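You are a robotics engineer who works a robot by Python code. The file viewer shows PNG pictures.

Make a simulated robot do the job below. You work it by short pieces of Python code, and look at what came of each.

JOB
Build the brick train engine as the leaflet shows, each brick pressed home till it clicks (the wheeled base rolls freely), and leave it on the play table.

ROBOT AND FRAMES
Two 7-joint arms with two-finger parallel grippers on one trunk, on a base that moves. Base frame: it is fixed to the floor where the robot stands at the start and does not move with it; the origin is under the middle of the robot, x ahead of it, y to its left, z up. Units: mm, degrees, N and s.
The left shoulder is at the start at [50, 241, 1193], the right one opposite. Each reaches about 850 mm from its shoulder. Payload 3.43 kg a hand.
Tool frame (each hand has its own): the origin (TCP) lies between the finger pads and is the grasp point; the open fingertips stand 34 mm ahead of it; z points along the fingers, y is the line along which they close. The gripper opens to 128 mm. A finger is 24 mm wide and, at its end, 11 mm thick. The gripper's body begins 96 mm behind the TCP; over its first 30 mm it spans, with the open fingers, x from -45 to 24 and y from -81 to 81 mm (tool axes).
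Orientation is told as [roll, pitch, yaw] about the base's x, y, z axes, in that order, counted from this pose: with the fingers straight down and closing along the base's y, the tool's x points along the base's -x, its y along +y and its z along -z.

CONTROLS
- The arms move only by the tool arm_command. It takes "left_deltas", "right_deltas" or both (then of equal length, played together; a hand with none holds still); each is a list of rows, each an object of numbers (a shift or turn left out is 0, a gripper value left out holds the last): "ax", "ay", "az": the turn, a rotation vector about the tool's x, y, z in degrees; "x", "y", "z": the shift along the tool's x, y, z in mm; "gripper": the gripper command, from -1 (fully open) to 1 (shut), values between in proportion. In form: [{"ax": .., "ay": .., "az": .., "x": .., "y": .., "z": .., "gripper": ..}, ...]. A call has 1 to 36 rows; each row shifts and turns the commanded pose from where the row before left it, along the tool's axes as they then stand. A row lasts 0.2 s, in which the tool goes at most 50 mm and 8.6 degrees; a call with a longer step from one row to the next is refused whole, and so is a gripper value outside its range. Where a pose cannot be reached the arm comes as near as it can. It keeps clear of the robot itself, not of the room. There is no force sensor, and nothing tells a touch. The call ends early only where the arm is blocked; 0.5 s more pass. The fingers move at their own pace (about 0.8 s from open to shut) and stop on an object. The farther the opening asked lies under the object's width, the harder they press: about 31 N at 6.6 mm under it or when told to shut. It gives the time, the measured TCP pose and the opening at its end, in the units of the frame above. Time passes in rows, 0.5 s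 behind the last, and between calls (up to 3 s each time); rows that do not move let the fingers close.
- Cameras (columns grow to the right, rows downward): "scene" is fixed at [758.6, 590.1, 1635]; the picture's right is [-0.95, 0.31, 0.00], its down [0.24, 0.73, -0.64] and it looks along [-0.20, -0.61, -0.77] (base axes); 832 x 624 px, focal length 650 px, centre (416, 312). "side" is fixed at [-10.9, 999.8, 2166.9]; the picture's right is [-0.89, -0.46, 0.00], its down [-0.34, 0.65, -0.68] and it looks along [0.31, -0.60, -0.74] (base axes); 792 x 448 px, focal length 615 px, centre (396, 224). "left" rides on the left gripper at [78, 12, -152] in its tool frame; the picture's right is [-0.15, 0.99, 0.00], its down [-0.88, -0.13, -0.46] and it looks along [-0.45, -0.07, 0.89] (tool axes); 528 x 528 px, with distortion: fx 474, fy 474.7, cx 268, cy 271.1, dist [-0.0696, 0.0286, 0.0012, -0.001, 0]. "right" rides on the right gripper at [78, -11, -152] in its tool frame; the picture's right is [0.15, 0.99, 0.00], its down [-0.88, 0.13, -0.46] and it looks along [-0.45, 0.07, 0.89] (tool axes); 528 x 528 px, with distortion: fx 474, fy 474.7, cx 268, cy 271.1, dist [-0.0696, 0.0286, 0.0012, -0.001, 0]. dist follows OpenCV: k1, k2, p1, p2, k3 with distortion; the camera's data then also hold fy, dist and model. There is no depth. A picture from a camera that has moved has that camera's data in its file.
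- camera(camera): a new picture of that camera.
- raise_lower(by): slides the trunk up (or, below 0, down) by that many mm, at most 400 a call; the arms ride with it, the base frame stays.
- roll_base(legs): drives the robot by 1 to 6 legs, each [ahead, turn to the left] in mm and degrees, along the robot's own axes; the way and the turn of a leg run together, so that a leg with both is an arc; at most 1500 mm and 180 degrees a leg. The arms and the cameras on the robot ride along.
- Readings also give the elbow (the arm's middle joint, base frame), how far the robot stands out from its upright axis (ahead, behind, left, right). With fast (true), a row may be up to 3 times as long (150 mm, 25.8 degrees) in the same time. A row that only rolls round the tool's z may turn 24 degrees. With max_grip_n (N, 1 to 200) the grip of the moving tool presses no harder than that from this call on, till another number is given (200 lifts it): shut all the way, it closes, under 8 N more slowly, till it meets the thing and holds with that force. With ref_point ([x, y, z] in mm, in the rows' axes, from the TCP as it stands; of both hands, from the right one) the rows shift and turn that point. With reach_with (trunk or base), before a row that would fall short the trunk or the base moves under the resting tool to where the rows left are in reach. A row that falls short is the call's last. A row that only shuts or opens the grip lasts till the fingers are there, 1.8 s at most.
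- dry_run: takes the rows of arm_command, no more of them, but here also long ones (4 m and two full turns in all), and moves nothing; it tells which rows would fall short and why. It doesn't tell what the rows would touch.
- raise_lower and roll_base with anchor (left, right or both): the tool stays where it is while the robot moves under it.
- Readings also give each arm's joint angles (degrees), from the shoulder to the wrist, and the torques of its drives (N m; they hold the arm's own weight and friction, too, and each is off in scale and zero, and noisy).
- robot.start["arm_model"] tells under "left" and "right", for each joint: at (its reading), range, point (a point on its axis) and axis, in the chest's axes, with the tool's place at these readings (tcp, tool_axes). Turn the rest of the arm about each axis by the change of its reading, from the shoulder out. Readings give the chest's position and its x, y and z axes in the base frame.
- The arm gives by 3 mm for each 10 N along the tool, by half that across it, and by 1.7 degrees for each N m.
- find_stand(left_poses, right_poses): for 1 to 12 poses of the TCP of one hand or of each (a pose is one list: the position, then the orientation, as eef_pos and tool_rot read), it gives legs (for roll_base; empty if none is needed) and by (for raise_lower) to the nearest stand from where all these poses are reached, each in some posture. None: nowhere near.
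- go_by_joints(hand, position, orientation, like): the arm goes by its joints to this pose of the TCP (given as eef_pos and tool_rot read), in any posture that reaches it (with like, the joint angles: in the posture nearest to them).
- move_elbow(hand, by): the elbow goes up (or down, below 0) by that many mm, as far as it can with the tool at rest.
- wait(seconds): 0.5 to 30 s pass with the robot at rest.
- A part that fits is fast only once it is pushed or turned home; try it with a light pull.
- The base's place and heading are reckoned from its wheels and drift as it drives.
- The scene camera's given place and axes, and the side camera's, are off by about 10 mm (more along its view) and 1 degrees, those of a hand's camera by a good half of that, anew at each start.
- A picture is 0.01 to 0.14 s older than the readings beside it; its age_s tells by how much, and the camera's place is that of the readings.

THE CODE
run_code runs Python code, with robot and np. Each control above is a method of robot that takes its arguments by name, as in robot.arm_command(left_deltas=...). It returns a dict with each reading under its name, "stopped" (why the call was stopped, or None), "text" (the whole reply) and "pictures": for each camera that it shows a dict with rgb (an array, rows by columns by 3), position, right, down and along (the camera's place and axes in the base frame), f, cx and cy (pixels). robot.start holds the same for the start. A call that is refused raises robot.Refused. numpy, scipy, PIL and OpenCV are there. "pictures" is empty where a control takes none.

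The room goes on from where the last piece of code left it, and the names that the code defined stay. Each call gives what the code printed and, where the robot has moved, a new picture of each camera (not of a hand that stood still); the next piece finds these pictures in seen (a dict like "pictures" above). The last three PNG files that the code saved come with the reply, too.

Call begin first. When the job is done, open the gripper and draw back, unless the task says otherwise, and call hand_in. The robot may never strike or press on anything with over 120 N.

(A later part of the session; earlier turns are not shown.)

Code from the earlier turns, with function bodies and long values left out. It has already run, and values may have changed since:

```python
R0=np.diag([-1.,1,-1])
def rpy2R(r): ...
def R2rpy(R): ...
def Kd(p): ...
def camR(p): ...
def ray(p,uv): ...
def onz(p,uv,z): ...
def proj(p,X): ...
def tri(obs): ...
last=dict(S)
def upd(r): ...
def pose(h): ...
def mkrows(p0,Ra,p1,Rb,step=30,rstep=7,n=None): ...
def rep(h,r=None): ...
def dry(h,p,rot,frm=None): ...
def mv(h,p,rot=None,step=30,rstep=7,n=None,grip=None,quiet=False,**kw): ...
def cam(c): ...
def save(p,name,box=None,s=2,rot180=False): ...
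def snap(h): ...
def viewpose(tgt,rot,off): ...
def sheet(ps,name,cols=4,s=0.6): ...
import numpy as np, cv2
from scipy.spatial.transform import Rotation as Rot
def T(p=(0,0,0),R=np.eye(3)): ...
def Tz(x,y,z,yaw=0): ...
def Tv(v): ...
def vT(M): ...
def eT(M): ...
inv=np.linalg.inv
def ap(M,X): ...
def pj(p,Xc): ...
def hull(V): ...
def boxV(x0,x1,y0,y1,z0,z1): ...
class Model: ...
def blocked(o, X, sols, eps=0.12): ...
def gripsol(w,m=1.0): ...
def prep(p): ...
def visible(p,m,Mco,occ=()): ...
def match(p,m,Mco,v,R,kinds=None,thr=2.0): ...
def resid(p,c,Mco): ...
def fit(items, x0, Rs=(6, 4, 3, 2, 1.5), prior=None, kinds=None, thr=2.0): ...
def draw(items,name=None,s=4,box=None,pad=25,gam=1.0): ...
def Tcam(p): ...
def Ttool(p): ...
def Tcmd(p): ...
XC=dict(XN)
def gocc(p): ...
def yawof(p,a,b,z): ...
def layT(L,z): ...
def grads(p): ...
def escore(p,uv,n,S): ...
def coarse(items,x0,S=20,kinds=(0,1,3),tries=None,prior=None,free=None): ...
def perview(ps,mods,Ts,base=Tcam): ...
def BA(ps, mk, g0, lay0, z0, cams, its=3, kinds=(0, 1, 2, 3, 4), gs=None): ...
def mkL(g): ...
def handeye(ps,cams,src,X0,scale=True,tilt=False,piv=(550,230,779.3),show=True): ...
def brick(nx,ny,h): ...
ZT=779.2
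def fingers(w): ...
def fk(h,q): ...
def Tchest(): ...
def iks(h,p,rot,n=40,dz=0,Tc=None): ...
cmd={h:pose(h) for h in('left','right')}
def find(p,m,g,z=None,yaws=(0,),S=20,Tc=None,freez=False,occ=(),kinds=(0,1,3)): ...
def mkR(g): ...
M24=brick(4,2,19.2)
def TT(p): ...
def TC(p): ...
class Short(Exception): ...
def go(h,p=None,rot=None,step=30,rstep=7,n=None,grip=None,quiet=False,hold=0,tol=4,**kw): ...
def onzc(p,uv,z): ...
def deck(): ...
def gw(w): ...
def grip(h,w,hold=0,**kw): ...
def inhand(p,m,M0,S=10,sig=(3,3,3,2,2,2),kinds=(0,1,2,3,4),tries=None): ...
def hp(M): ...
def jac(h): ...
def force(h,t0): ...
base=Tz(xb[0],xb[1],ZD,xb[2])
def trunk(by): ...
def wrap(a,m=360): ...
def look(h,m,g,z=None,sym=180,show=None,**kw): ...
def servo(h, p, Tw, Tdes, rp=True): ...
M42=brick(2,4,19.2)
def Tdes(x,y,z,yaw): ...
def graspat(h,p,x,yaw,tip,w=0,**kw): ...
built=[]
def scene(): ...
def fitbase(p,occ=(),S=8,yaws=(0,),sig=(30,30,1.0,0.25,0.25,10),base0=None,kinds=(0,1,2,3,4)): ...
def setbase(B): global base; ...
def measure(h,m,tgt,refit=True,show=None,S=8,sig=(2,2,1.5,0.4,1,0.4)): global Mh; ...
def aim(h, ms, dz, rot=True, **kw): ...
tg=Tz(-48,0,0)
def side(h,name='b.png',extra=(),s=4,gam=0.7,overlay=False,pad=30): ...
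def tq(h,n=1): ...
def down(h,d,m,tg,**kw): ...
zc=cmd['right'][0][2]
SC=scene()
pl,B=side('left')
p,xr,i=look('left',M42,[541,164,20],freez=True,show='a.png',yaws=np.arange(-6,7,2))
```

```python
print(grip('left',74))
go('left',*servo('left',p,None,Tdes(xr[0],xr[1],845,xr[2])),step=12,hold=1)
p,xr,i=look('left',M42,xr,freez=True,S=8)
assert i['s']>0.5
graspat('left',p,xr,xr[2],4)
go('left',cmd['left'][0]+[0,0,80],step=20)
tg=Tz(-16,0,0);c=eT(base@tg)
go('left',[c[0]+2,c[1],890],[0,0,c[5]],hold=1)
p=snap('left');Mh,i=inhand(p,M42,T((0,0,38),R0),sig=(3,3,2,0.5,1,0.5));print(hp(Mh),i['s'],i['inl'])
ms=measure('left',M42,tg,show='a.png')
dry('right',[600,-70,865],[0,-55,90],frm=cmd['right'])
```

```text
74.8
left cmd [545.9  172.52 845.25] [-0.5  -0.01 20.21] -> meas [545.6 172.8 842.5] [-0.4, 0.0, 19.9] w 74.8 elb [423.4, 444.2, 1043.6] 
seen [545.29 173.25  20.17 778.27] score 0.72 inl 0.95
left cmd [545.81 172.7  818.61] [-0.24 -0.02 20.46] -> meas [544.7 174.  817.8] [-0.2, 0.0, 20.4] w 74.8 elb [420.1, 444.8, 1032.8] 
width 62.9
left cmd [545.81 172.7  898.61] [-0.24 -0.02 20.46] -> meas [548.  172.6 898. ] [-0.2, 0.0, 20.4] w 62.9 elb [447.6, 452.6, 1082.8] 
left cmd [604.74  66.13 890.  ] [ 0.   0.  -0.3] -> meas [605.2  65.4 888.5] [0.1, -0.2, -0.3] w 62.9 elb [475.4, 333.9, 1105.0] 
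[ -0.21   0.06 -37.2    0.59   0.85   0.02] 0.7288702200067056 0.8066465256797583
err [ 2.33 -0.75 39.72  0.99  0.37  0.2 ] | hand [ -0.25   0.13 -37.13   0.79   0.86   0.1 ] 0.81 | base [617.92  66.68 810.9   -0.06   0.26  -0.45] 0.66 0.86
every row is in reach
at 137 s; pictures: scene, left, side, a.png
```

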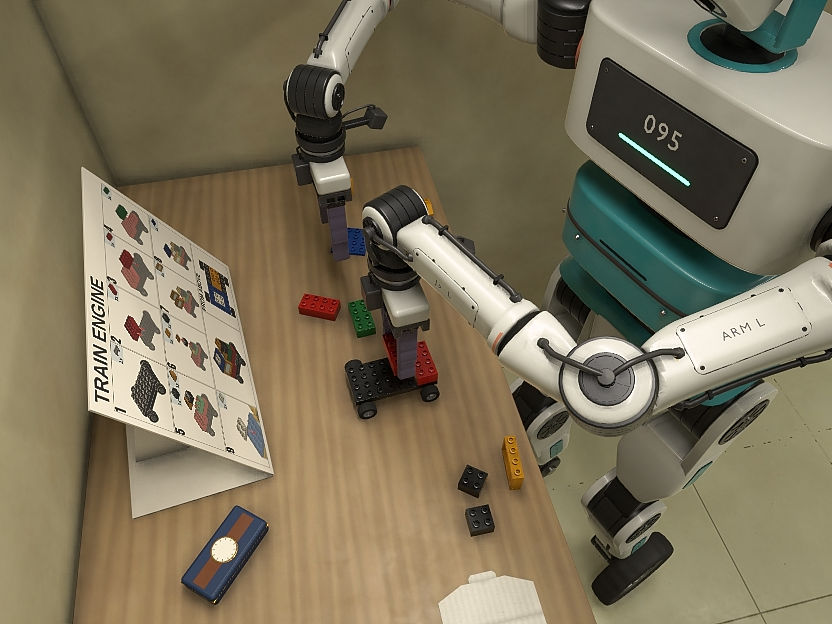

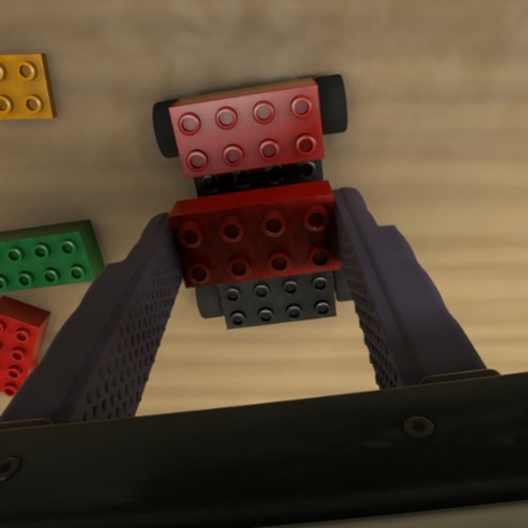

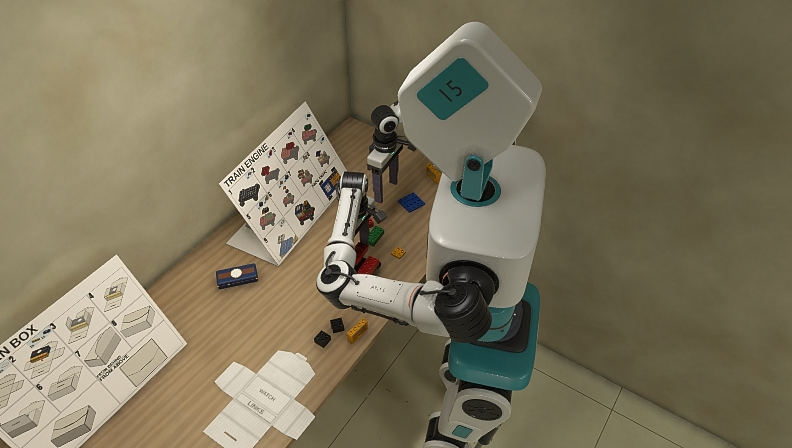

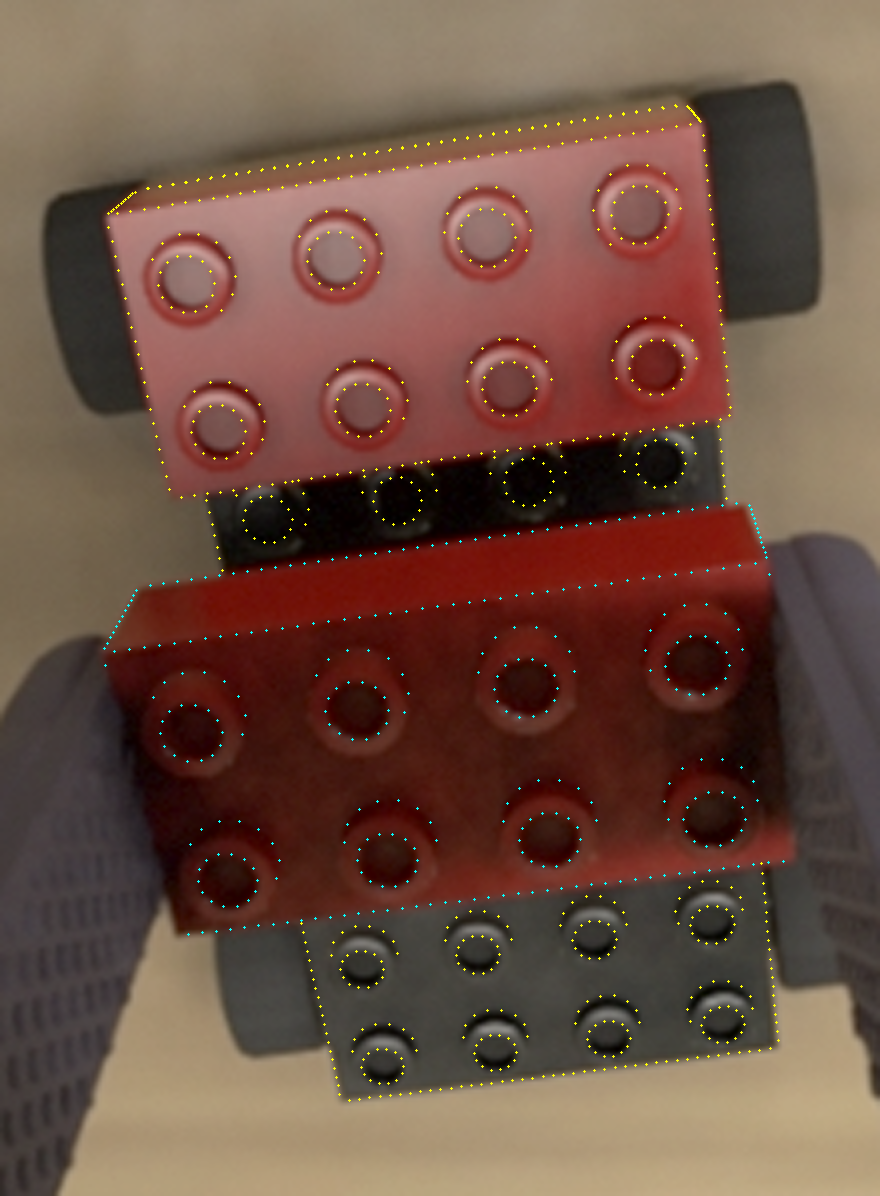

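```python
SIG=(2,2,1.0,0.04,0.15,0.2)
def measure(h,m,tgt,refit=True,show=None,S=8,sig=None,q=False):
    p=snap(h);Xi=inv(XC[h])
    if refit: M,ih=inhand(p,m,Mh,S=4,sig=sig or SIG)
    else: M,ih=Mh,dict(inl=0)
    B,ib=fitbase(p,occ=[(m.sol,Xi@M)],S=S)
    if ib['s']>0.4: setbase(B)
    E=inv(B@tgt)@TT(p)@M
    if not q: print('err',eT(E),'| hand',hp(M)[[0,1,2,4]],'%.2f'%ih['inl'],'| base',eT(B)[[0,1,2,4,5]],'%.2f %.2f'%(ib['s'],ib['inl']))
    if show: draw([(p,m,Xi@M,[gocc(p)]),(p,SC,inv(TC(p))@B,[gocc(p),(m.sol,Xi@M)])],show,gam=0.7)
    return dict(p=p,M=M,B=B,E=E,tgt=tgt,ok=ib['s']>0.4 and ib['inl']>0.6)
def aim(h,ms,dz,off=(0,0),rot=True,gain=1,**kw):
    assert ms['ok']
    Tb=ms['B']@ms['tgt']@Tz(off[0],off[1],dz);A=TT(ms['p'])
    if not rot:
        d=Tb[:3,3]-(A@ms['M'])[:3,3];d[:2]*=gain
        return go(h,cmd[h][0]+d,None,step=6,hold=1,quiet=True,**kw)
    pos,R=servo(h,ms['p'],None,Tb@inv(ms['M']))
    return go(h,pos,R,step=6,hold=1,quiet=True,**kw)
def seth(h,m,depth,pitch=0):
    global Mh
    p=snap(h);M0=T((0,0,depth),R0)@Tv([0,0,0,0,pitch,0]);Mh,i=inhand(p,m,M0,sig=(3,3,1.5,0.04,0.15,0.2));print('in hand',hp(Mh),'%.2f %.2f'%(i['s'],i['inl']));return p
seth('left',M42,37.5)
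go('right',[620,-130,900],[0,-25,50],grip=-1)
go('right',[605,-70,865],[0,-55,90],step=20,hold=1)
ms=measure('left',M42,tg)
aim('left',ms,28,off=(2,0));ms=measure('left',M42,tg)
aim('left',ms,15,off=(1.8,0));ms=measure('left',M42,tg)
aim('left',ms,7,off=(0.6,0),rot=False);ms=measure('left',M42,tg,show='a.png')
pl,B=side('right')
```

```text
in hand [  0.18  -0.19 -37.57   0.01   0.13  -0.15] 0.72 0.76
right cmd [ 620. -130.  900.] [  0. -25.  50.] -> meas [ 622.1 -127.9  900.8] [-0.1, -24.7, 49.6] w 128.3 elb [374.5, -414.3, 1228.2] 
right cmd [605. -70. 865.] [  0. -55.  90.] -> meas [608.1 -67.2 863.7] [0.1, -54.7, 89.6] w 128.3 elb [426.7, -395.5, 1201.6] 
err [ 2.36 -1.06 39.24  0.19 -0.2   0.02] | hand [  0.15  -0.19 -37.56   0.23] 0.78 | base [618.03  66.61 810.89   0.29  -0.46] 0.67 0.87
err [ 1.54  0.32 28.75 -0.09  0.47  0.29] | hand [ -0.07  -0.13 -37.     0.21] 0.76 | base [618.65  66.29 811.32   0.25  -0.43] 0.64 0.84
err [ 1.28 -0.56 14.58  0.22 -0.17 -0.43] | hand [  0.08  -0.16 -37.09   0.03] 0.75 | base [619.2   66.05 810.42   0.06  -0.4 ] 0.68 0.89
err [ 0.9   0.92  7.93  0.16 -0.33 -0.3 ] | hand [ -0.09  -0.12 -36.78  -0.07] 0.76 | base [618.66  65.94 811.7    0.07  -0.43] 0.71 0.89
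at 144 s; pictures: scene, right, left, side, a.png, b.png
```

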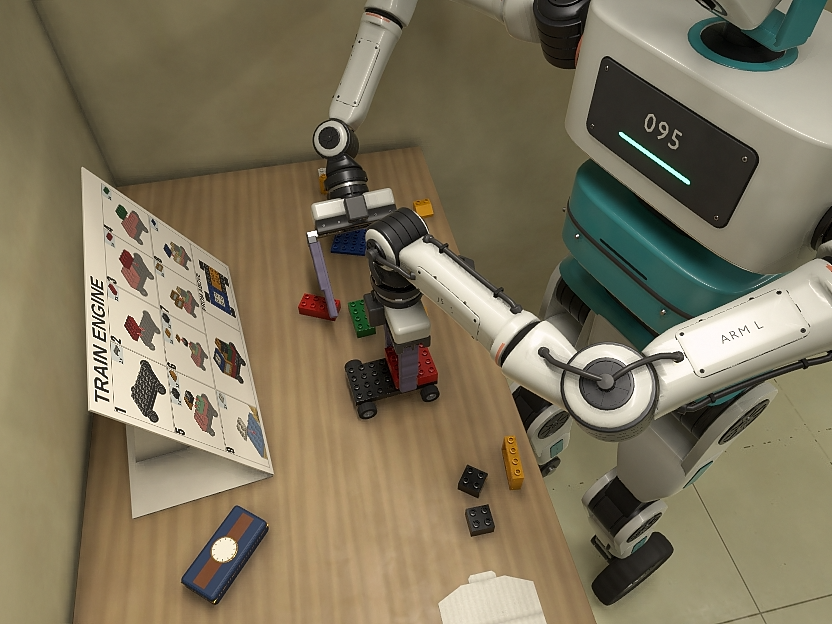

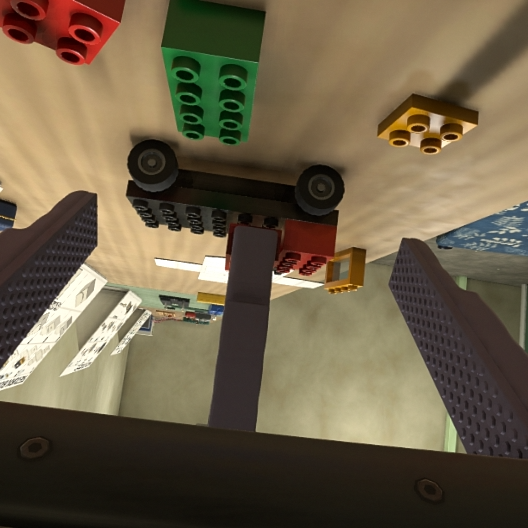

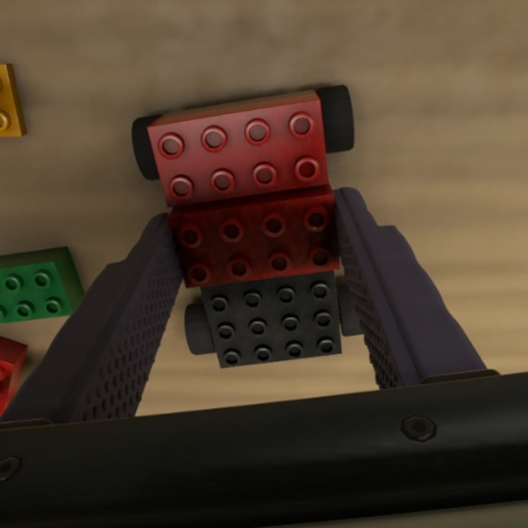

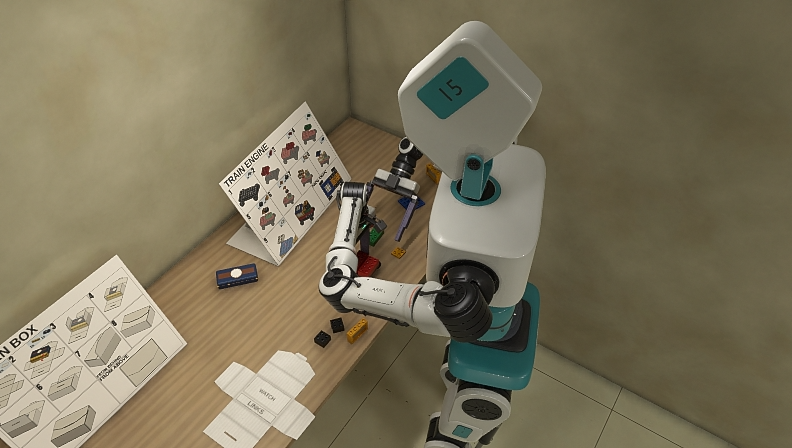

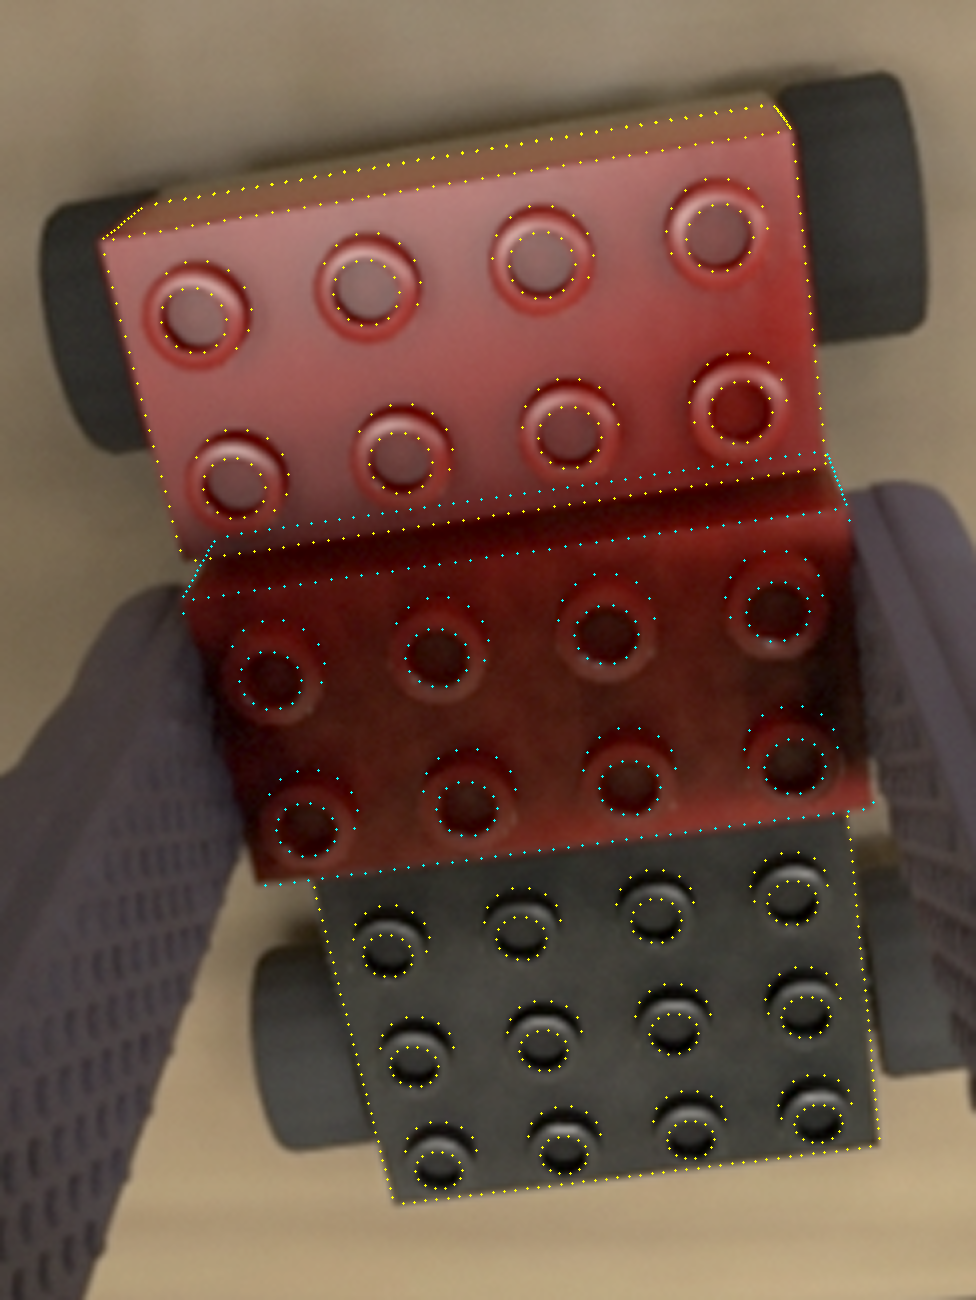

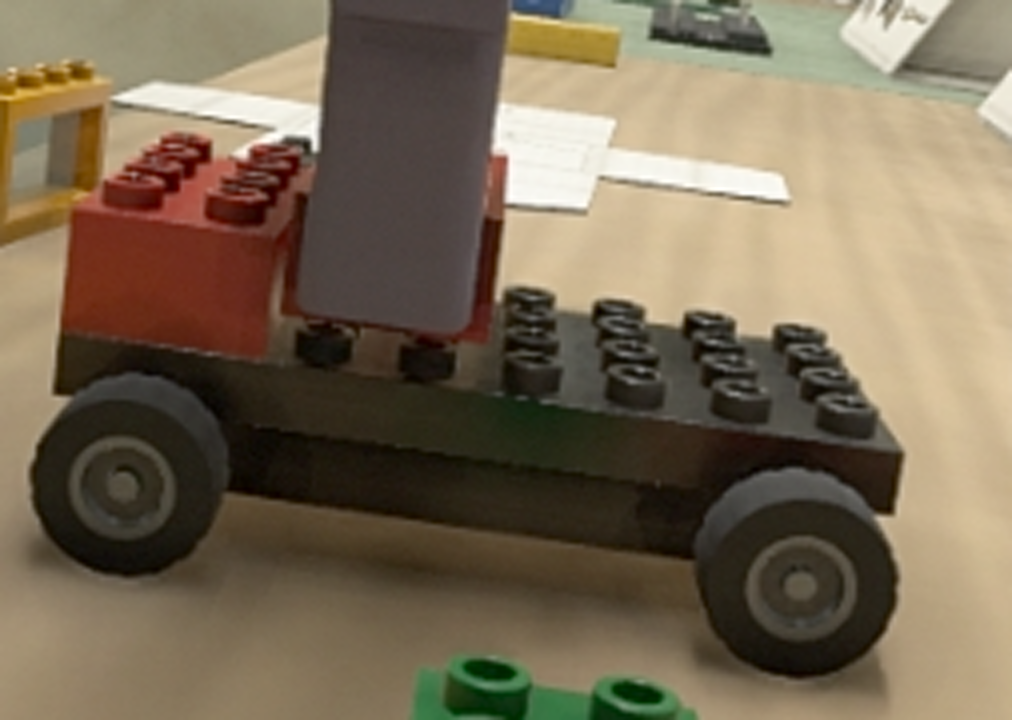

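```python
def inhand(p,m,M0,S=10,sig=(3,3,3,2,2,2),kinds=(0,1,2,3,4),tries=None,occ=()):
    Xi=inv(XC[p['hand']]);its=[(p,m,lambda x:Xi@M0@Tv(x),[gocc(p)]+list(occ))];pr=lambda x:x/np.array(sig)*0.5
    x,s=coarse(its,np.zeros(6),S=S,prior=pr,free=[0,1],tries=tries)
    x,i=fit(its,x,Rs=(4,3,2,1.5,1.5),prior=pr,kinds=list(kinds));i['s']=s
    return M0@Tv(x),i
def measure(h,m,tgt,refit=True,show=None,S=8,sig=None,q=False):
    p=snap(h);Xi=inv(XC[h])
    B,ib=fitbase(p,occ=[(m.sol,Xi@Mh)],S=S)
    oc=[([H for n,b,Mb in built for H in [b.sol[0]@inv(Mb)]],inv(TC(p))@B)]
    if refit: M,ih=inhand(p,m,Mh,S=3,sig=sig or SIG,occ=oc)
    else: M,ih=Mh,dict(inl=0)
    if ib['s']>0.4: setbase(B)
    E=inv(B@tgt)@TT(p)@M
    if not q: print('err',eT(E),'| hand',hp(M)[[0,1,2,4]],'%.2f'%ih['inl'],'| base',eT(B)[[0,1,2,4,5]],'%.2f %.2f'%(ib['s'],ib['inl']))
    if show: draw([(p,m,Xi@M,[gocc(p)]+oc),(p,SC,inv(TC(p))@B,[gocc(p),(m.sol,Xi@M)])],show,gam=0.7)
    return dict(p=p,M=M,B=B,E=E,tgt=tgt,ok=ib['s']>0.4 and ib['inl']>0.6)
def align(h,m,tg,ms,dz=5.8,off=(0,0),tol=0.3,N=6):
    for k in range(N):
        e=eT(ms['E'])
        if abs(e[0]-off[0])<tol+0.1 and abs(e[1]-off[1])<tol and abs(e[5])<0.35 and abs(e[2]-dz)<0.8 and max(abs(e[3:5]))<0.6: break
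        assert ms['ok']
        Rb=ms['B'][:3,:3];g=1.0 if k==0 and abs(e[2]-dz)>2 else 0.75
        d=Rb@np.array([(off[0]-e[0])*g,(off[1]-e[1])*g,(dz-e[2])*g])
        rv=-np.where(np.abs(e[3:])>[0.35,0.35,0.2],e[3:]*0.8,0);dR=Rot.from_rotvec(Rb@rv,degrees=True).as_matrix()
        arm=cmd[h][1]@ms['M'][:3,3]
        go(h,cmd[h][0]+d+arm-dR@arm,dR@cmd[h][1],step=6,hold=1,quiet=True,tol=6)
        ms=measure(h,m,tg)
    return ms
ms=align('left',M42,tg,ms,off=(0.2,0));T0=tq('left')
for k in range(4):
    ms=down('left',1.5,M42,tg)
```

```text
err [ 0.51  0.02  5.9   0.27 -0.33 -0.42] | hand [ -0.16  -0.11 -36.59  -0.12] 0.85 | base [618.75  67.09 811.41   0.07  -0.36] 0.73 0.91
err [-0.43  0.26  6.11  0.28 -0.33  0.12] | hand [ -0.22  -0.08 -36.45  -0.1 ] 0.86 | base [619.53  66.82 811.54   0.05  -0.41] 0.70 0.90
err [ 0.42 -0.05  5.88  0.25 -0.3   0.08] | hand [ -0.21  -0.1  -36.51  -0.1 ] 0.82 | base [618.77  66.42 810.99   0.08  -0.42] 0.72 0.91
cmd z 853.5 F [-0.76  1.35  2.68] err [ 0.58  0.05  5.24  0.2  -0.33  0.07] | hand [ -0.16  -0.11 -36.62  -0.11] 0.83 | base [618.8   66.45 811.02   0.11  -0.42] 0.72 0.90
cmd z 852.0 F [-0.57  1.61  4.4 ] err [ 0.64  0.03  5.    0.04 -0.24  0.02] | hand [ -0.13  -0.12 -36.74  -0.09] 0.85 | base [619.06  66.02 811.41   0.05  -0.39] 0.71 0.92
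cmd z 850.5 F [0.24 1.39 7.37] err [ 0.62  0.03  5.   -0.19 -0.22  0.04] | hand [ -0.14  -0.11 -36.67  -0.09] 0.83 | base [619.4   66.13 811.17   0.11  -0.49] 0.70 0.91
cmd z 849.0 F [-0.33  2.48  9.61] err [ 0.62  0.04  5.01 -0.18 -0.2   0.  ] | hand [ -0.15  -0.09 -36.65  -0.09] 0.86 | base [619.5   66.63 810.86   0.09  -0.48] 0.70 0.90
at 148 s; pictures: scene, left, side
```

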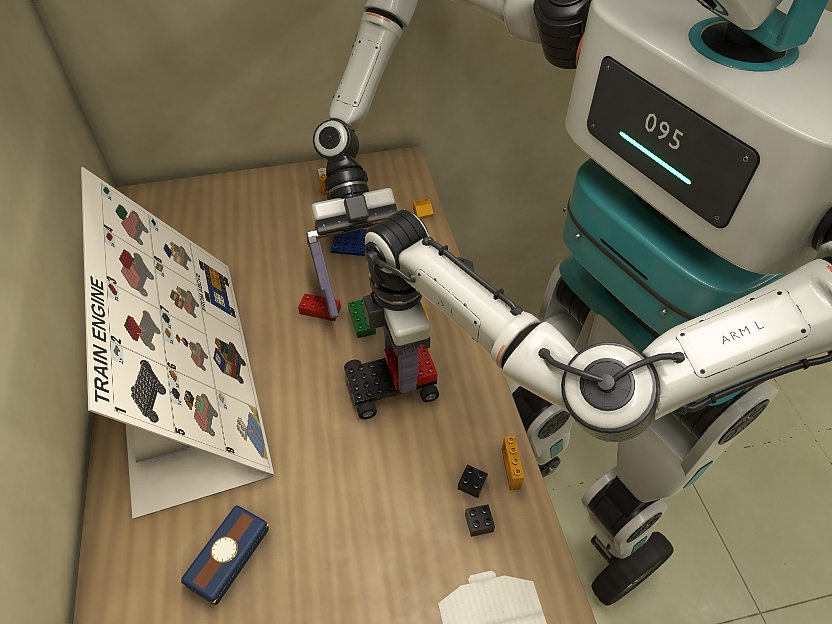

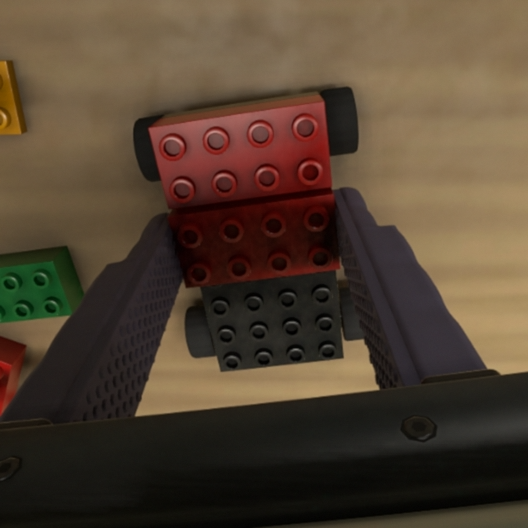

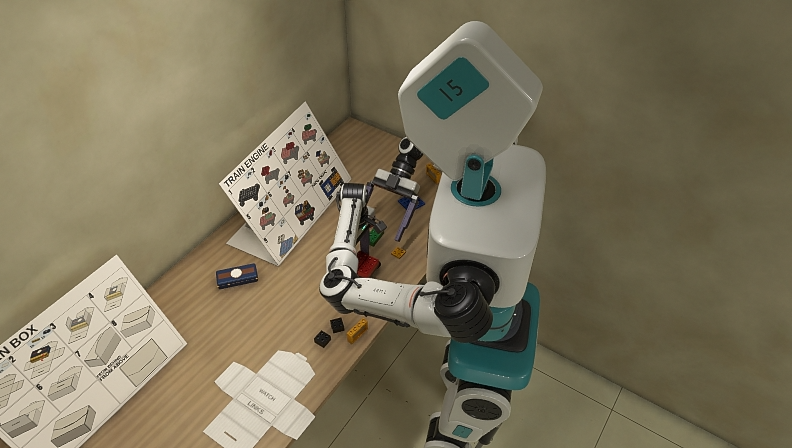

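```python
ms=down('left',-6.5,M42,tg)
ms=align('left',M42,tg,ms,dz=6.3,off=(-0.15,0),tol=0.2);T0=tq('left')
def press(h,m,tg,Fmax=32,N=14,d=1.5,**kw):
    for k in range(N):
        ms=down(h,d,m,tg,**kw)
        if ms['F'][2]>Fmax: break
    return ms
ms=press('left',M42,tg,Fmax=22,N=10)
pl,B=side('right')
```

```text
cmd z 855.5 F [-0.47  0.29 -2.38] err [ 0.11  0.37  6.03  0.27 -0.29  0.07] | hand [ -0.17  -0.11 -36.65  -0.08] 0.82 | base [617.13  66.2  811.03   0.09  -0.47] 0.62 0.91
err [ 0.23  0.16  6.55  0.26 -0.33  0.11] | hand [ -0.22  -0.08 -36.44  -0.11] 0.83 | base [617.17  66.31 811.02   0.09  -0.47] 0.70 0.92
err [ 0.06 -0.89  6.53  0.28 -0.31  0.1 ] | hand [ -0.15  -0.09 -36.65  -0.1 ] 0.85 | base [618.27  67.   810.76   0.1   -0.42] 0.68 0.91
err [ 0.34  0.04  5.5   0.25 -0.31  0.11] | hand [ -0.15  -0.1  -36.63  -0.1 ] 0.85 | base [618.67  66.69 810.93   0.07  -0.42] 0.69 0.90
err [-0.68  0.32  6.47  0.3  -0.3   0.1 ] | hand [ -0.16  -0.11 -36.61  -0.11] 0.87 | base [618.65  66.54 810.95   0.07  -0.43] 0.68 0.89
err [-0.55  0.42  6.63  0.31 -0.25  0.12] | hand [ -0.19  -0.12 -36.53  -0.08] 0.86 | base [618.64  66.52 811.     0.06  -0.44] 0.68 0.89
err [ 0.55 -0.01  5.52  0.27 -0.3   0.08] | hand [ -0.18  -0.11 -36.58  -0.09] 0.82 | base [618.85  66.1  810.42   0.08  -0.4 ] 0.70 0.91
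cmd z 854.1 F [ 0.31 -0.14 -0.07] err [-0.36 -0.04  4.71  0.23 -0.31  0.07] | hand [ -0.16  -0.08 -36.53  -0.1 ] 0.86 | base [618.31  65.73 809.99   0.05  -0.45] 0.68 0.88
cmd z 852.6 F [0.57 0.61 2.44] err [-0.39 -0.04  4.59  0.22 -0.3   0.02] | hand [ -0.21  -0.09 -36.41  -0.09] 0.86 | base [618.32  66.35 811.37   0.06  -0.4 ] 0.69 0.88
cmd z 851.1 F [0.28 0.56 3.79] err [-0.32 -0.05  4.27  0.21 -0.35 -0.01] | hand [ -0.14  -0.1  -36.6   -0.08] 0.85 | base [618.36  66.36 811.42   0.04  -0.39] 0.70 0.88
cmd z 849.6 F [-1.06  2.15  8.96] err [-0.38 -0.05  4.22  0.19 -0.42  0.01] | hand [ -0.2   -0.08 -36.47  -0.08] 0.87 | base [618.71  66.37 811.41   0.03  -0.39] 0.69 0.88
cmd z 848.1 F [-0.3   1.19 10.39] err [-0.33 -0.06  4.    0.19 -0.49  0.03] | hand [ -0.16  -0.09 -36.54  -0.09] 0.86 | base [618.46  66.54 811.14   0.07  -0.46] 0.68 0.89
cmd z 846.6 F [-0.37  2.8  14.82] err [-0.27 -0.07  3.59  0.28 -0.5  -0.02] | hand [ -0.1   -0.1  -36.71  -0.07] 0.87 | base [619.58  67.28 810.99   0.12  -0.38] 0.65 0.90
cmd z 845.1 F [-0.35  3.56 16.86] err [-0.25 -0.06  3.23  0.29 -0.53 -0.01] | hand [ -0.07  -0.09 -36.8   -0.06] 0.87 | base [620.73  66.87 811.1    0.11  -0.45] 0.67 0.89
cmd z 843.6 F [-0.64  2.41 14.82] err [ 0.05 -0.05  0.67  0.37 -0.43  0.02] | hand [  0.2   -0.12 -37.19  -0.04] 0.93 | base [620.68  65.96 811.17   0.09  -0.4 ] 0.68 0.90
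cmd z 842.1 F [-0.85  2.5  18.84] err [ 0.07 -0.06  0.62  0.34 -0.43  0.04] | hand [  0.24  -0.14 -37.28  -0.05] 0.92 | base [620.38  65.94 811.14   0.07  -0.4 ] 0.68 0.90
cmd z 840.6 F [-0.55  3.23 20.58] err [ 0.08 -0.08  0.5   0.14 -0.43  0.02] | hand [  0.25  -0.13 -37.28  -0.05] 0.93 | base [620.08  65.33 811.     0.03  -0.41] 0.68 0.89
at 158 s; pictures: scene, left, side, b.png
```

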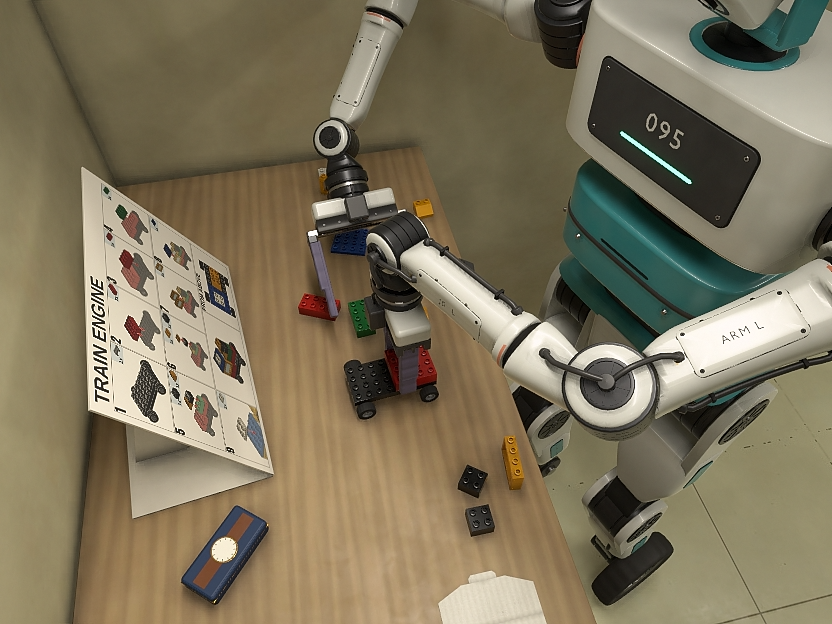

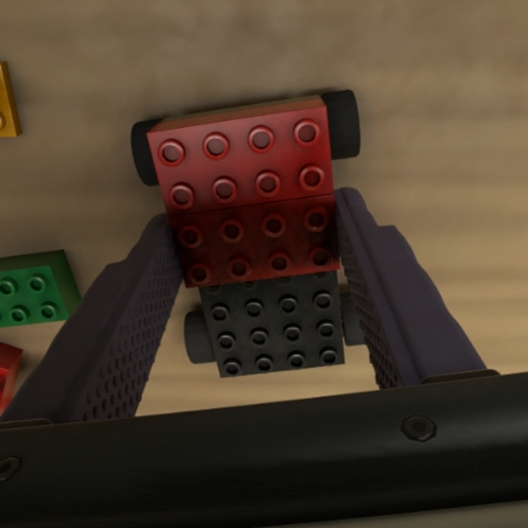

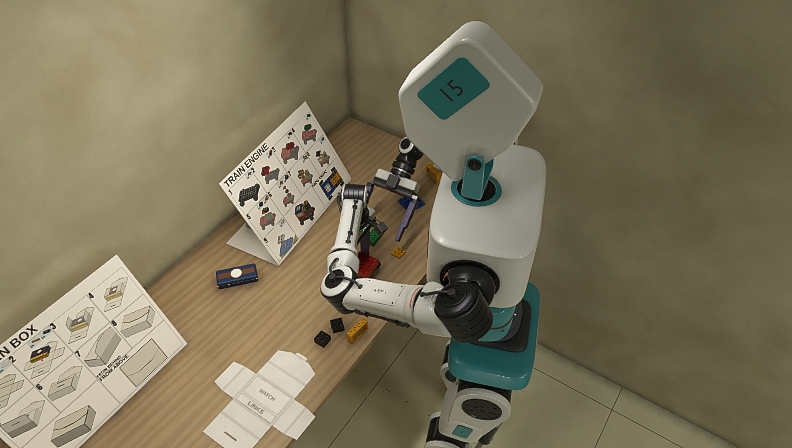

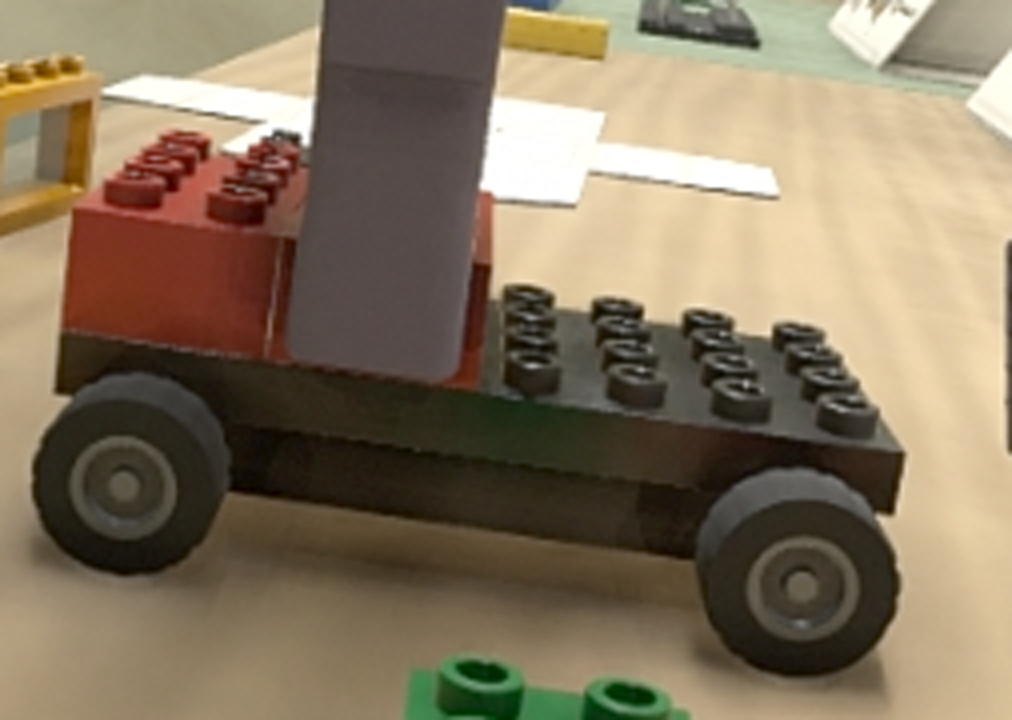

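```python
def pulltest(h,m,tg,z0,lift=4):
    ms=down(h,cmd[h][0][2]-z0,m,tg)
    ms2=down(h,-lift,m,tg,S=10,refit=False)
    # same picture = the model rides with the hand
    p,p2=ms['p'],ms2['p'];a=inv(TC(p))@ms['B'];b=inv(TC(p2))@ms2['B']
    print('model shift against the hand while lifting %.0f mm:'%lift,eT(inv(a@tg)@b@tg))
    ms3=down(h,lift+0.3,m,tg,refit=False)
    return ms3
def release(h,w,w2,up=45):
    print(grip(h,w+5),grip(h,w2) if w2>w+5 else '')
    go(h,cmd[h][0]+[0,0,12],step=6,quiet=True);go(h,cmd[h][0]+[0,0,up-12],step=15,hold=1,quiet=True)
def register(h,name,m,tg,show=None):
    global SC
    built.append((name,m,tg));SC=scene()
    p=snap(h);B,i=fitbase(p);setbase(B)
    Ci=inv(TC(p));oc=[gocc(p),([b.sol[0]@inv(Mb) for n,b,Mb in built[:-1]],Ci@B)]
    x,j=fit([(p,m,lambda x:Ci@B@tg@Tv(x),oc)],np.zeros(6),Rs=(3,2,1.5),prior=lambda x:x/np.array([2,2,2,1,1,1.])*0.5)
    print('base',eT(B),'%.2f %.2f'%(i['s'],i['inl']),'| last part off by',x,'%.2f'%j['inl'])
    if show: draw([(p,SC,Ci@B,[gocc(p)])],show,gam=0.7)
ms=press('left',M42,tg,Fmax=31,N=6)
ms=pulltest('left',M42,tg,850.0)
release('left',64,80)
register('left','red2',M42,tg)
pl,B=side('right')
```

```text
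cmd z 839.1 F [-0.15  4.09 24.19] err [ 0.09 -0.07  0.44  0.05 -0.4   0.01] | hand [  0.25  -0.13 -37.26  -0.04] 0.92 | base [620.08  65.32 811.01   0.02  -0.45] 0.67 0.90
cmd z 837.6 F [-0.35  4.72 27.24] err [ 0.13 -0.07  0.25 -0.09 -0.35  0.01] | hand [  0.29  -0.12 -37.32  -0.03] 0.91 | base [620.78  65.82 811.01  -0.01  -0.47] 0.68 0.89
cmd z 836.1 F [-0.31  5.59 28.98] err [ 0.12 -0.06  0.27 -0.02 -0.35  0.03] | hand [  0.28  -0.11 -37.26  -0.04] 0.91 | base [621.09  65.83 810.94  -0.01  -0.46] 0.69 0.89
cmd z 834.6 F [-0.2   5.61 33.  ] err [ 0.15 -0.    0.21  0.11 -0.39  0.05] | hand [  0.32  -0.06 -37.24  -0.05] 0.91 | base [620.56  65.33 811.03   0.04  -0.41] 0.67 0.90
cmd z 850.0 F [-0.68 -0.   -1.44] err [ 0.13  0.    0.23  0.16 -0.37  0.04] | hand [  0.29  -0.11 -37.18  -0.02] 0.92 | base [620.57  66.74 811.13   0.09  -0.31] 0.68 0.90
cmd z 854.0 F [-0.32 -0.53 -1.09] err [-0.   -0.08 -0.07  0.18 -0.2  -0.05] | hand [  0.18  -0.19 -37.57   0.13] 0.00 | base [618.39  65.76 814.15   0.27  -0.32] 0.48 0.90
model shift against the hand while lifting 4 mm: [ 0.03 -0.01 -0.08 -0.02 -0.02 -0.  ]
cmd z 849.7 F [ 1.3  -1.38  1.01] err [ 0.02 -0.08 -0.14  0.17 -0.17 -0.04] | hand [  0.18  -0.19 -37.57   0.13] 0.00 | base [618.89  66.95 811.68   0.03  -0.38] 0.69 0.90
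68.8 79.6
base [618.89  67.27 811.04  -0.03   0.05  -0.35] 0.68 0.87 | last part off by [ 0.93 -0.1  -0.67 -0.04 -1.71 -0.  ] 0.88
at 168 s; pictures: scene, left, side, b.png
```

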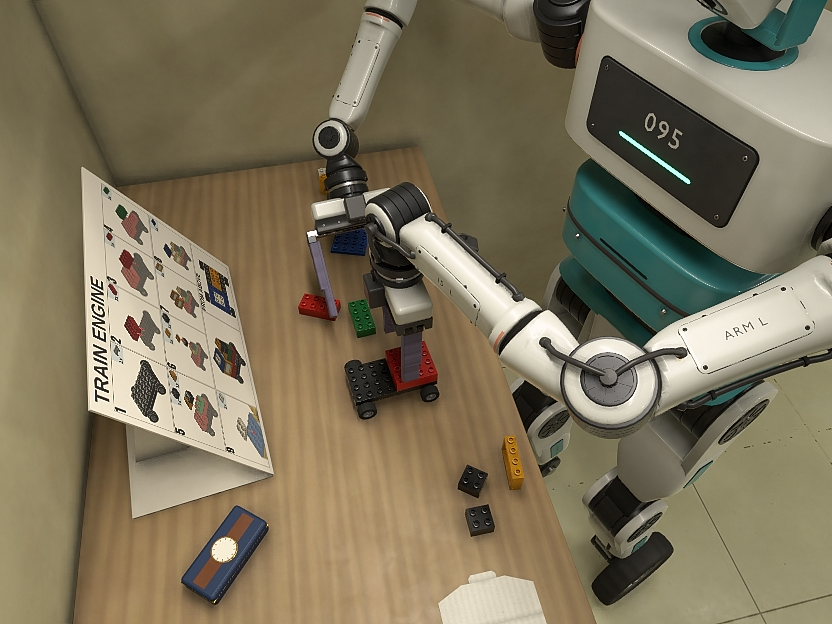

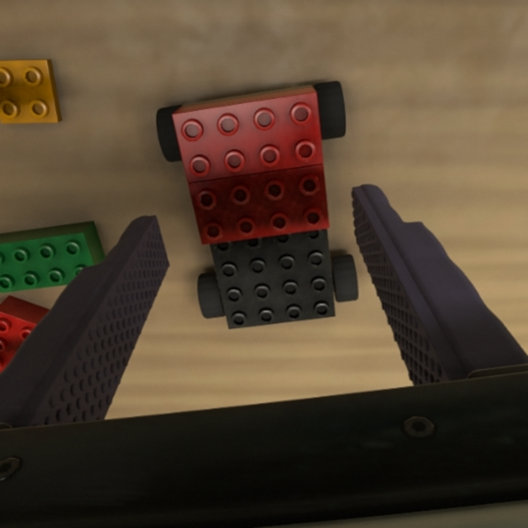

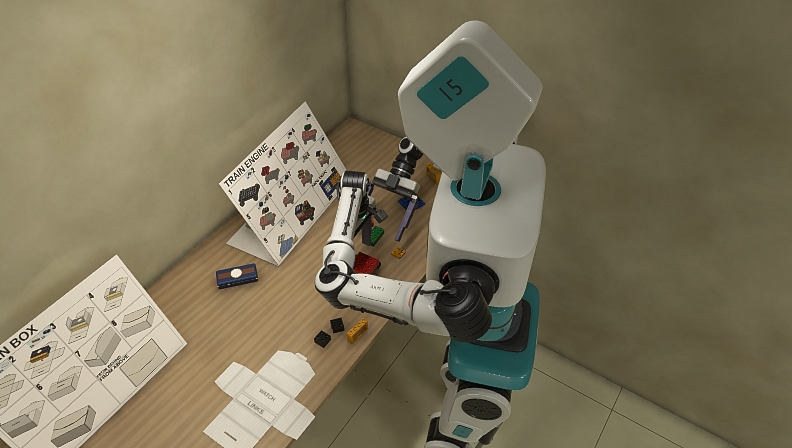

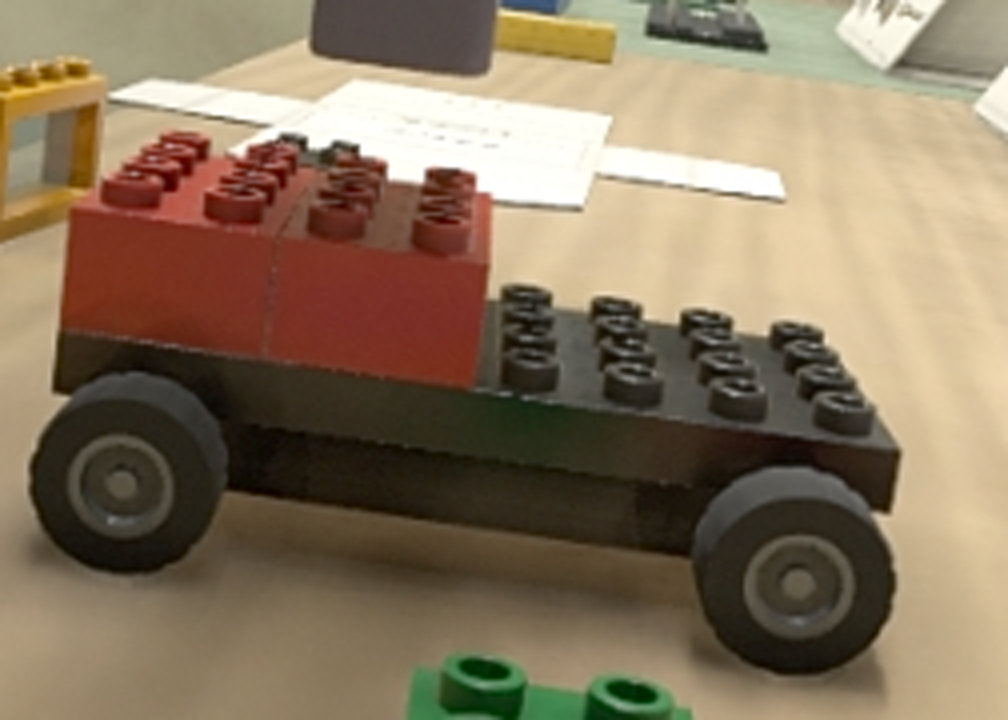

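```python
ZD=811.6
def toside(h,x=620,z=865,d=135):
    s=1 if h=='left' else -1
    go(h,[x-10,66+s*170,max(930,cmd[h][0][2])],[0,-20,-s*40],grip=-1,quiet=True)
    go(h,[x,66+s*d,z],[0,-55,-s*90],step=20,hold=1,quiet=True)
def unside(h):
    s=1 if h=='left' else -1
    go(h,[cmd[h][0][0],66+s*180,930],[0,-20,-s*40],quiet=True)
toside('left')
unside('right')
def hover(h,m,g,w,ht=19.2,show='a.png',yaws=np.arange(-6,7,2),S=20):
    go(h,[g[0],g[1],ZT+ht+75],[0,0,g[2]],grip=gw(w),hold=1,quiet=True)
    p,x,i=look(h,m,g,freez=True,yaws=yaws,S=S)
    assert i['s']>0.45 and i['inl']>0.6
    go(h,*servo(h,p,None,Tdes(x[0],x[1],ZT+ht+48,x[2])),step=12,hold=1,quiet=True)
    p,x,i=look(h,m,x,freez=True,S=8,show=show)
    assert i['s']>0.45 and i['inl']>0.6
    return p,x
p,xr=hover('right',M24,[691,-115,-32.5],48)
```

```text
seen [ 690.21 -114.29  -32.6   780.77] score 0.78 inl 0.97
seen [ 690.73 -114.42  -32.63  780.17] score 0.79 inl 0.95
at 178 s; pictures: scene, right, left, side, a.png
```

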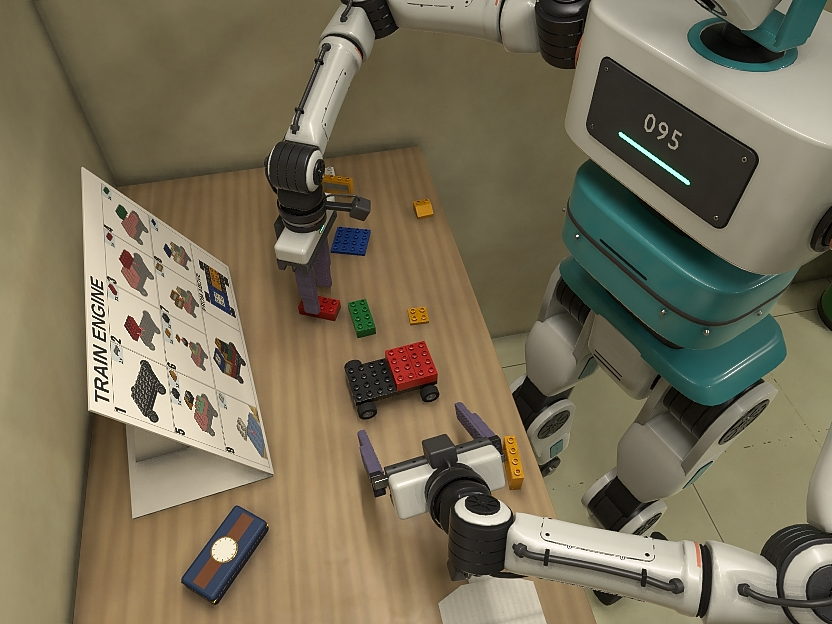

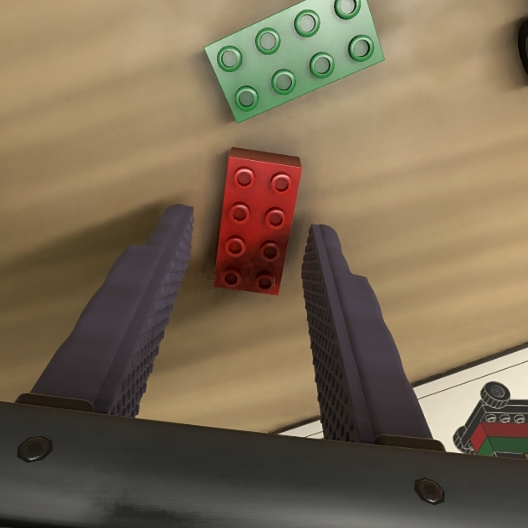

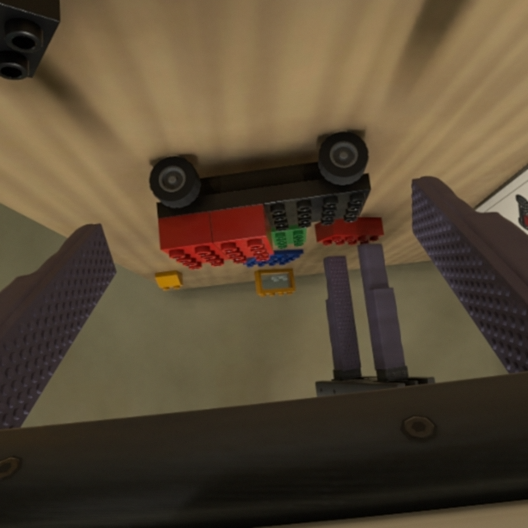

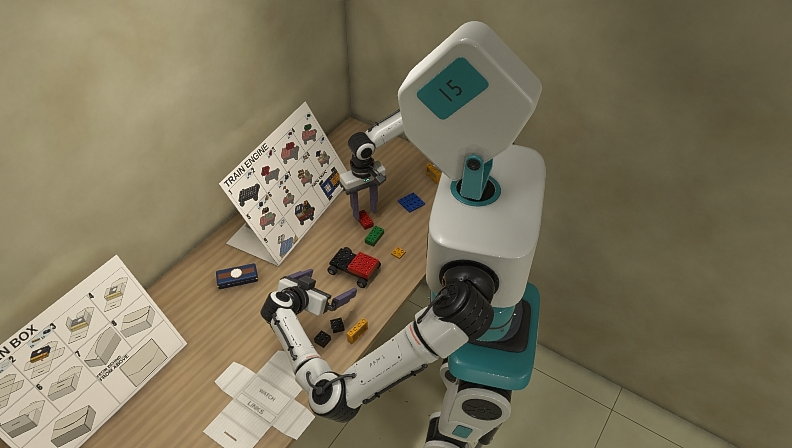

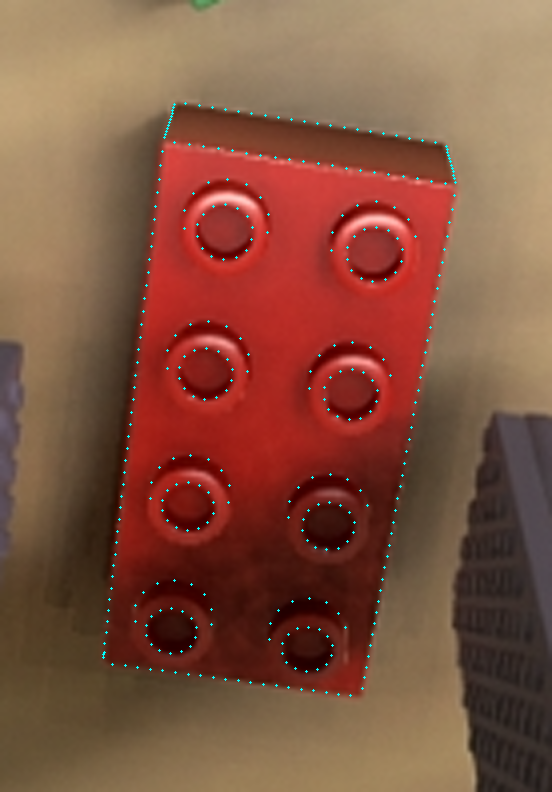

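```python
def carry(h,m,tg,depth,dz=35,off=(0,0),lift=None,show='a.png'):
    c=eT(base@tg@Tz(off[0],off[1],0));z=c[2]+dz+depth
    zt=max(z,lift or 0)
    go(h,[cmd[h][0][0],cmd[h][0][1],cmd[h][0][2]+15],step=8,quiet=True)
    go(h,[cmd[h][0][0],cmd[h][0][1],zt],step=25,quiet=True)
    seth(h,m,depth)
    go(h,[c[0],c[1],zt],[0,0,c[5]],hold=1,quiet=True)
    if zt>z: go(h,[c[0],c[1],z],step=15,hold=1,quiet=True)
    seth(h,m,Mh[2,3]);print('width',last[h+'_width'])
    return measure(h,m,tg,show=show,S=12)
graspat('right',p,xr,xr[2],8)
tg=Tz(32,0,0)
ms=carry('right',M24,tg,42,dz=40,off=(3,0))
aim('right',ms,28,off=(2.2,0));ms=measure('right',M24,tg)
aim('right',ms,15,off=(1.8,0));ms=measure('right',M24,tg)
aim('right',ms,7,off=(0.6,0),rot=False);ms=measure('right',M24,tg)
ms=align('right',M24,tg,ms,dz=6,off=(0.1,0),tol=0.25)
pl,B=side('left')
```

```text
right cmd [ 688.66 -114.42  822.94] [  0.5    0.28 -32.31] -> meas [ 689.8 -112.9  823.6] [0.2, 0.4, -32.6] w 48.0 elb [516.6, -336.7, 1166.6] 
width 30.5
right cmd [ 688.66 -114.42  894.  ] [  0.5    0.28 -32.31] -> meas [ 692.4 -112.6  893. ] [0.2, 0.4, -32.6] w 30.5 elb [509.0, -345.4, 1188.4] 
in hand [  0.65  -0.39 -42.28  -0.01  -0.23   0.17] 0.78 0.94
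in hand [  0.48  -0.39 -42.03  -0.01  -0.06   0.17] 0.74 0.92
width 30.5
err [ 5.89  1.04 39.89 -0.25  0.16 -0.06] | hand [  0.5   -0.4  -42.05  -0.1 ] 0.94 | base [618.72  66.31 811.85   0.05  -0.29] 0.62 0.83
err [ 2.11  0.53 26.91  0.3   0.08 -0.11] | hand [  0.52  -0.38 -42.06  -0.11] 0.93 | base [618.75  66.75 811.51   0.03  -0.34] 0.65 0.84
err [ 2.2   0.22 14.93 -0.37 -0.26 -0.16] | hand [  0.57  -0.38 -42.16  -0.15] 0.92 | base [619.05  66.01 812.17  -0.12  -0.34] 0.65 0.84
err [ 0.63 -0.57  6.77 -0.41 -0.25 -0.12] | hand [  0.51  -0.38 -42.05  -0.13] 0.92 | base [619.81  65.95 812.13  -0.08  -0.32] 0.68 0.83
err [-0.37  0.5   6.65  0.01 -0.32 -0.14] | hand [  0.5   -0.39 -42.03  -0.12] 0.92 | base [619.43  66.22 812.56  -0.08  -0.35] 0.67 0.82
err [ 0.65  0.13  5.56  0.08 -0.33 -0.13] | hand [  0.52  -0.38 -42.07  -0.14] 0.93 | base [618.95  66.58 812.26  -0.09  -0.34] 0.69 0.82
err [-0.41  0.4   5.61  0.15 -0.29 -0.13] | hand [  0.48  -0.38 -42.01  -0.11] 0.94 | base [619.06  67.   811.99  -0.13  -0.33] 0.69 0.82
err [ 0.4   0.3   6.35  0.09 -0.36 -0.09] | hand [  0.52  -0.39 -42.06  -0.13] 0.92 | base [618.62  66.13 812.99  -0.05  -0.35] 0.67 0.82
err [ 0.3  -0.94  6.53  0.2   0.02 -0.13] | hand [  0.51  -0.38 -42.05  -0.14] 0.91 | base [619.81  66.16 811.92  -0.05  -0.33] 0.68 0.84
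err [-0.26  0.16  5.21  0.2   0.09 -0.06] | hand [  0.49  -0.37 -42.01  -0.12] 0.93 | base [619.35  66.2  811.94  -0.08  -0.35] 0.69 0.82
at 190 s; pictures: scene, right, side, a.png, b.png
```

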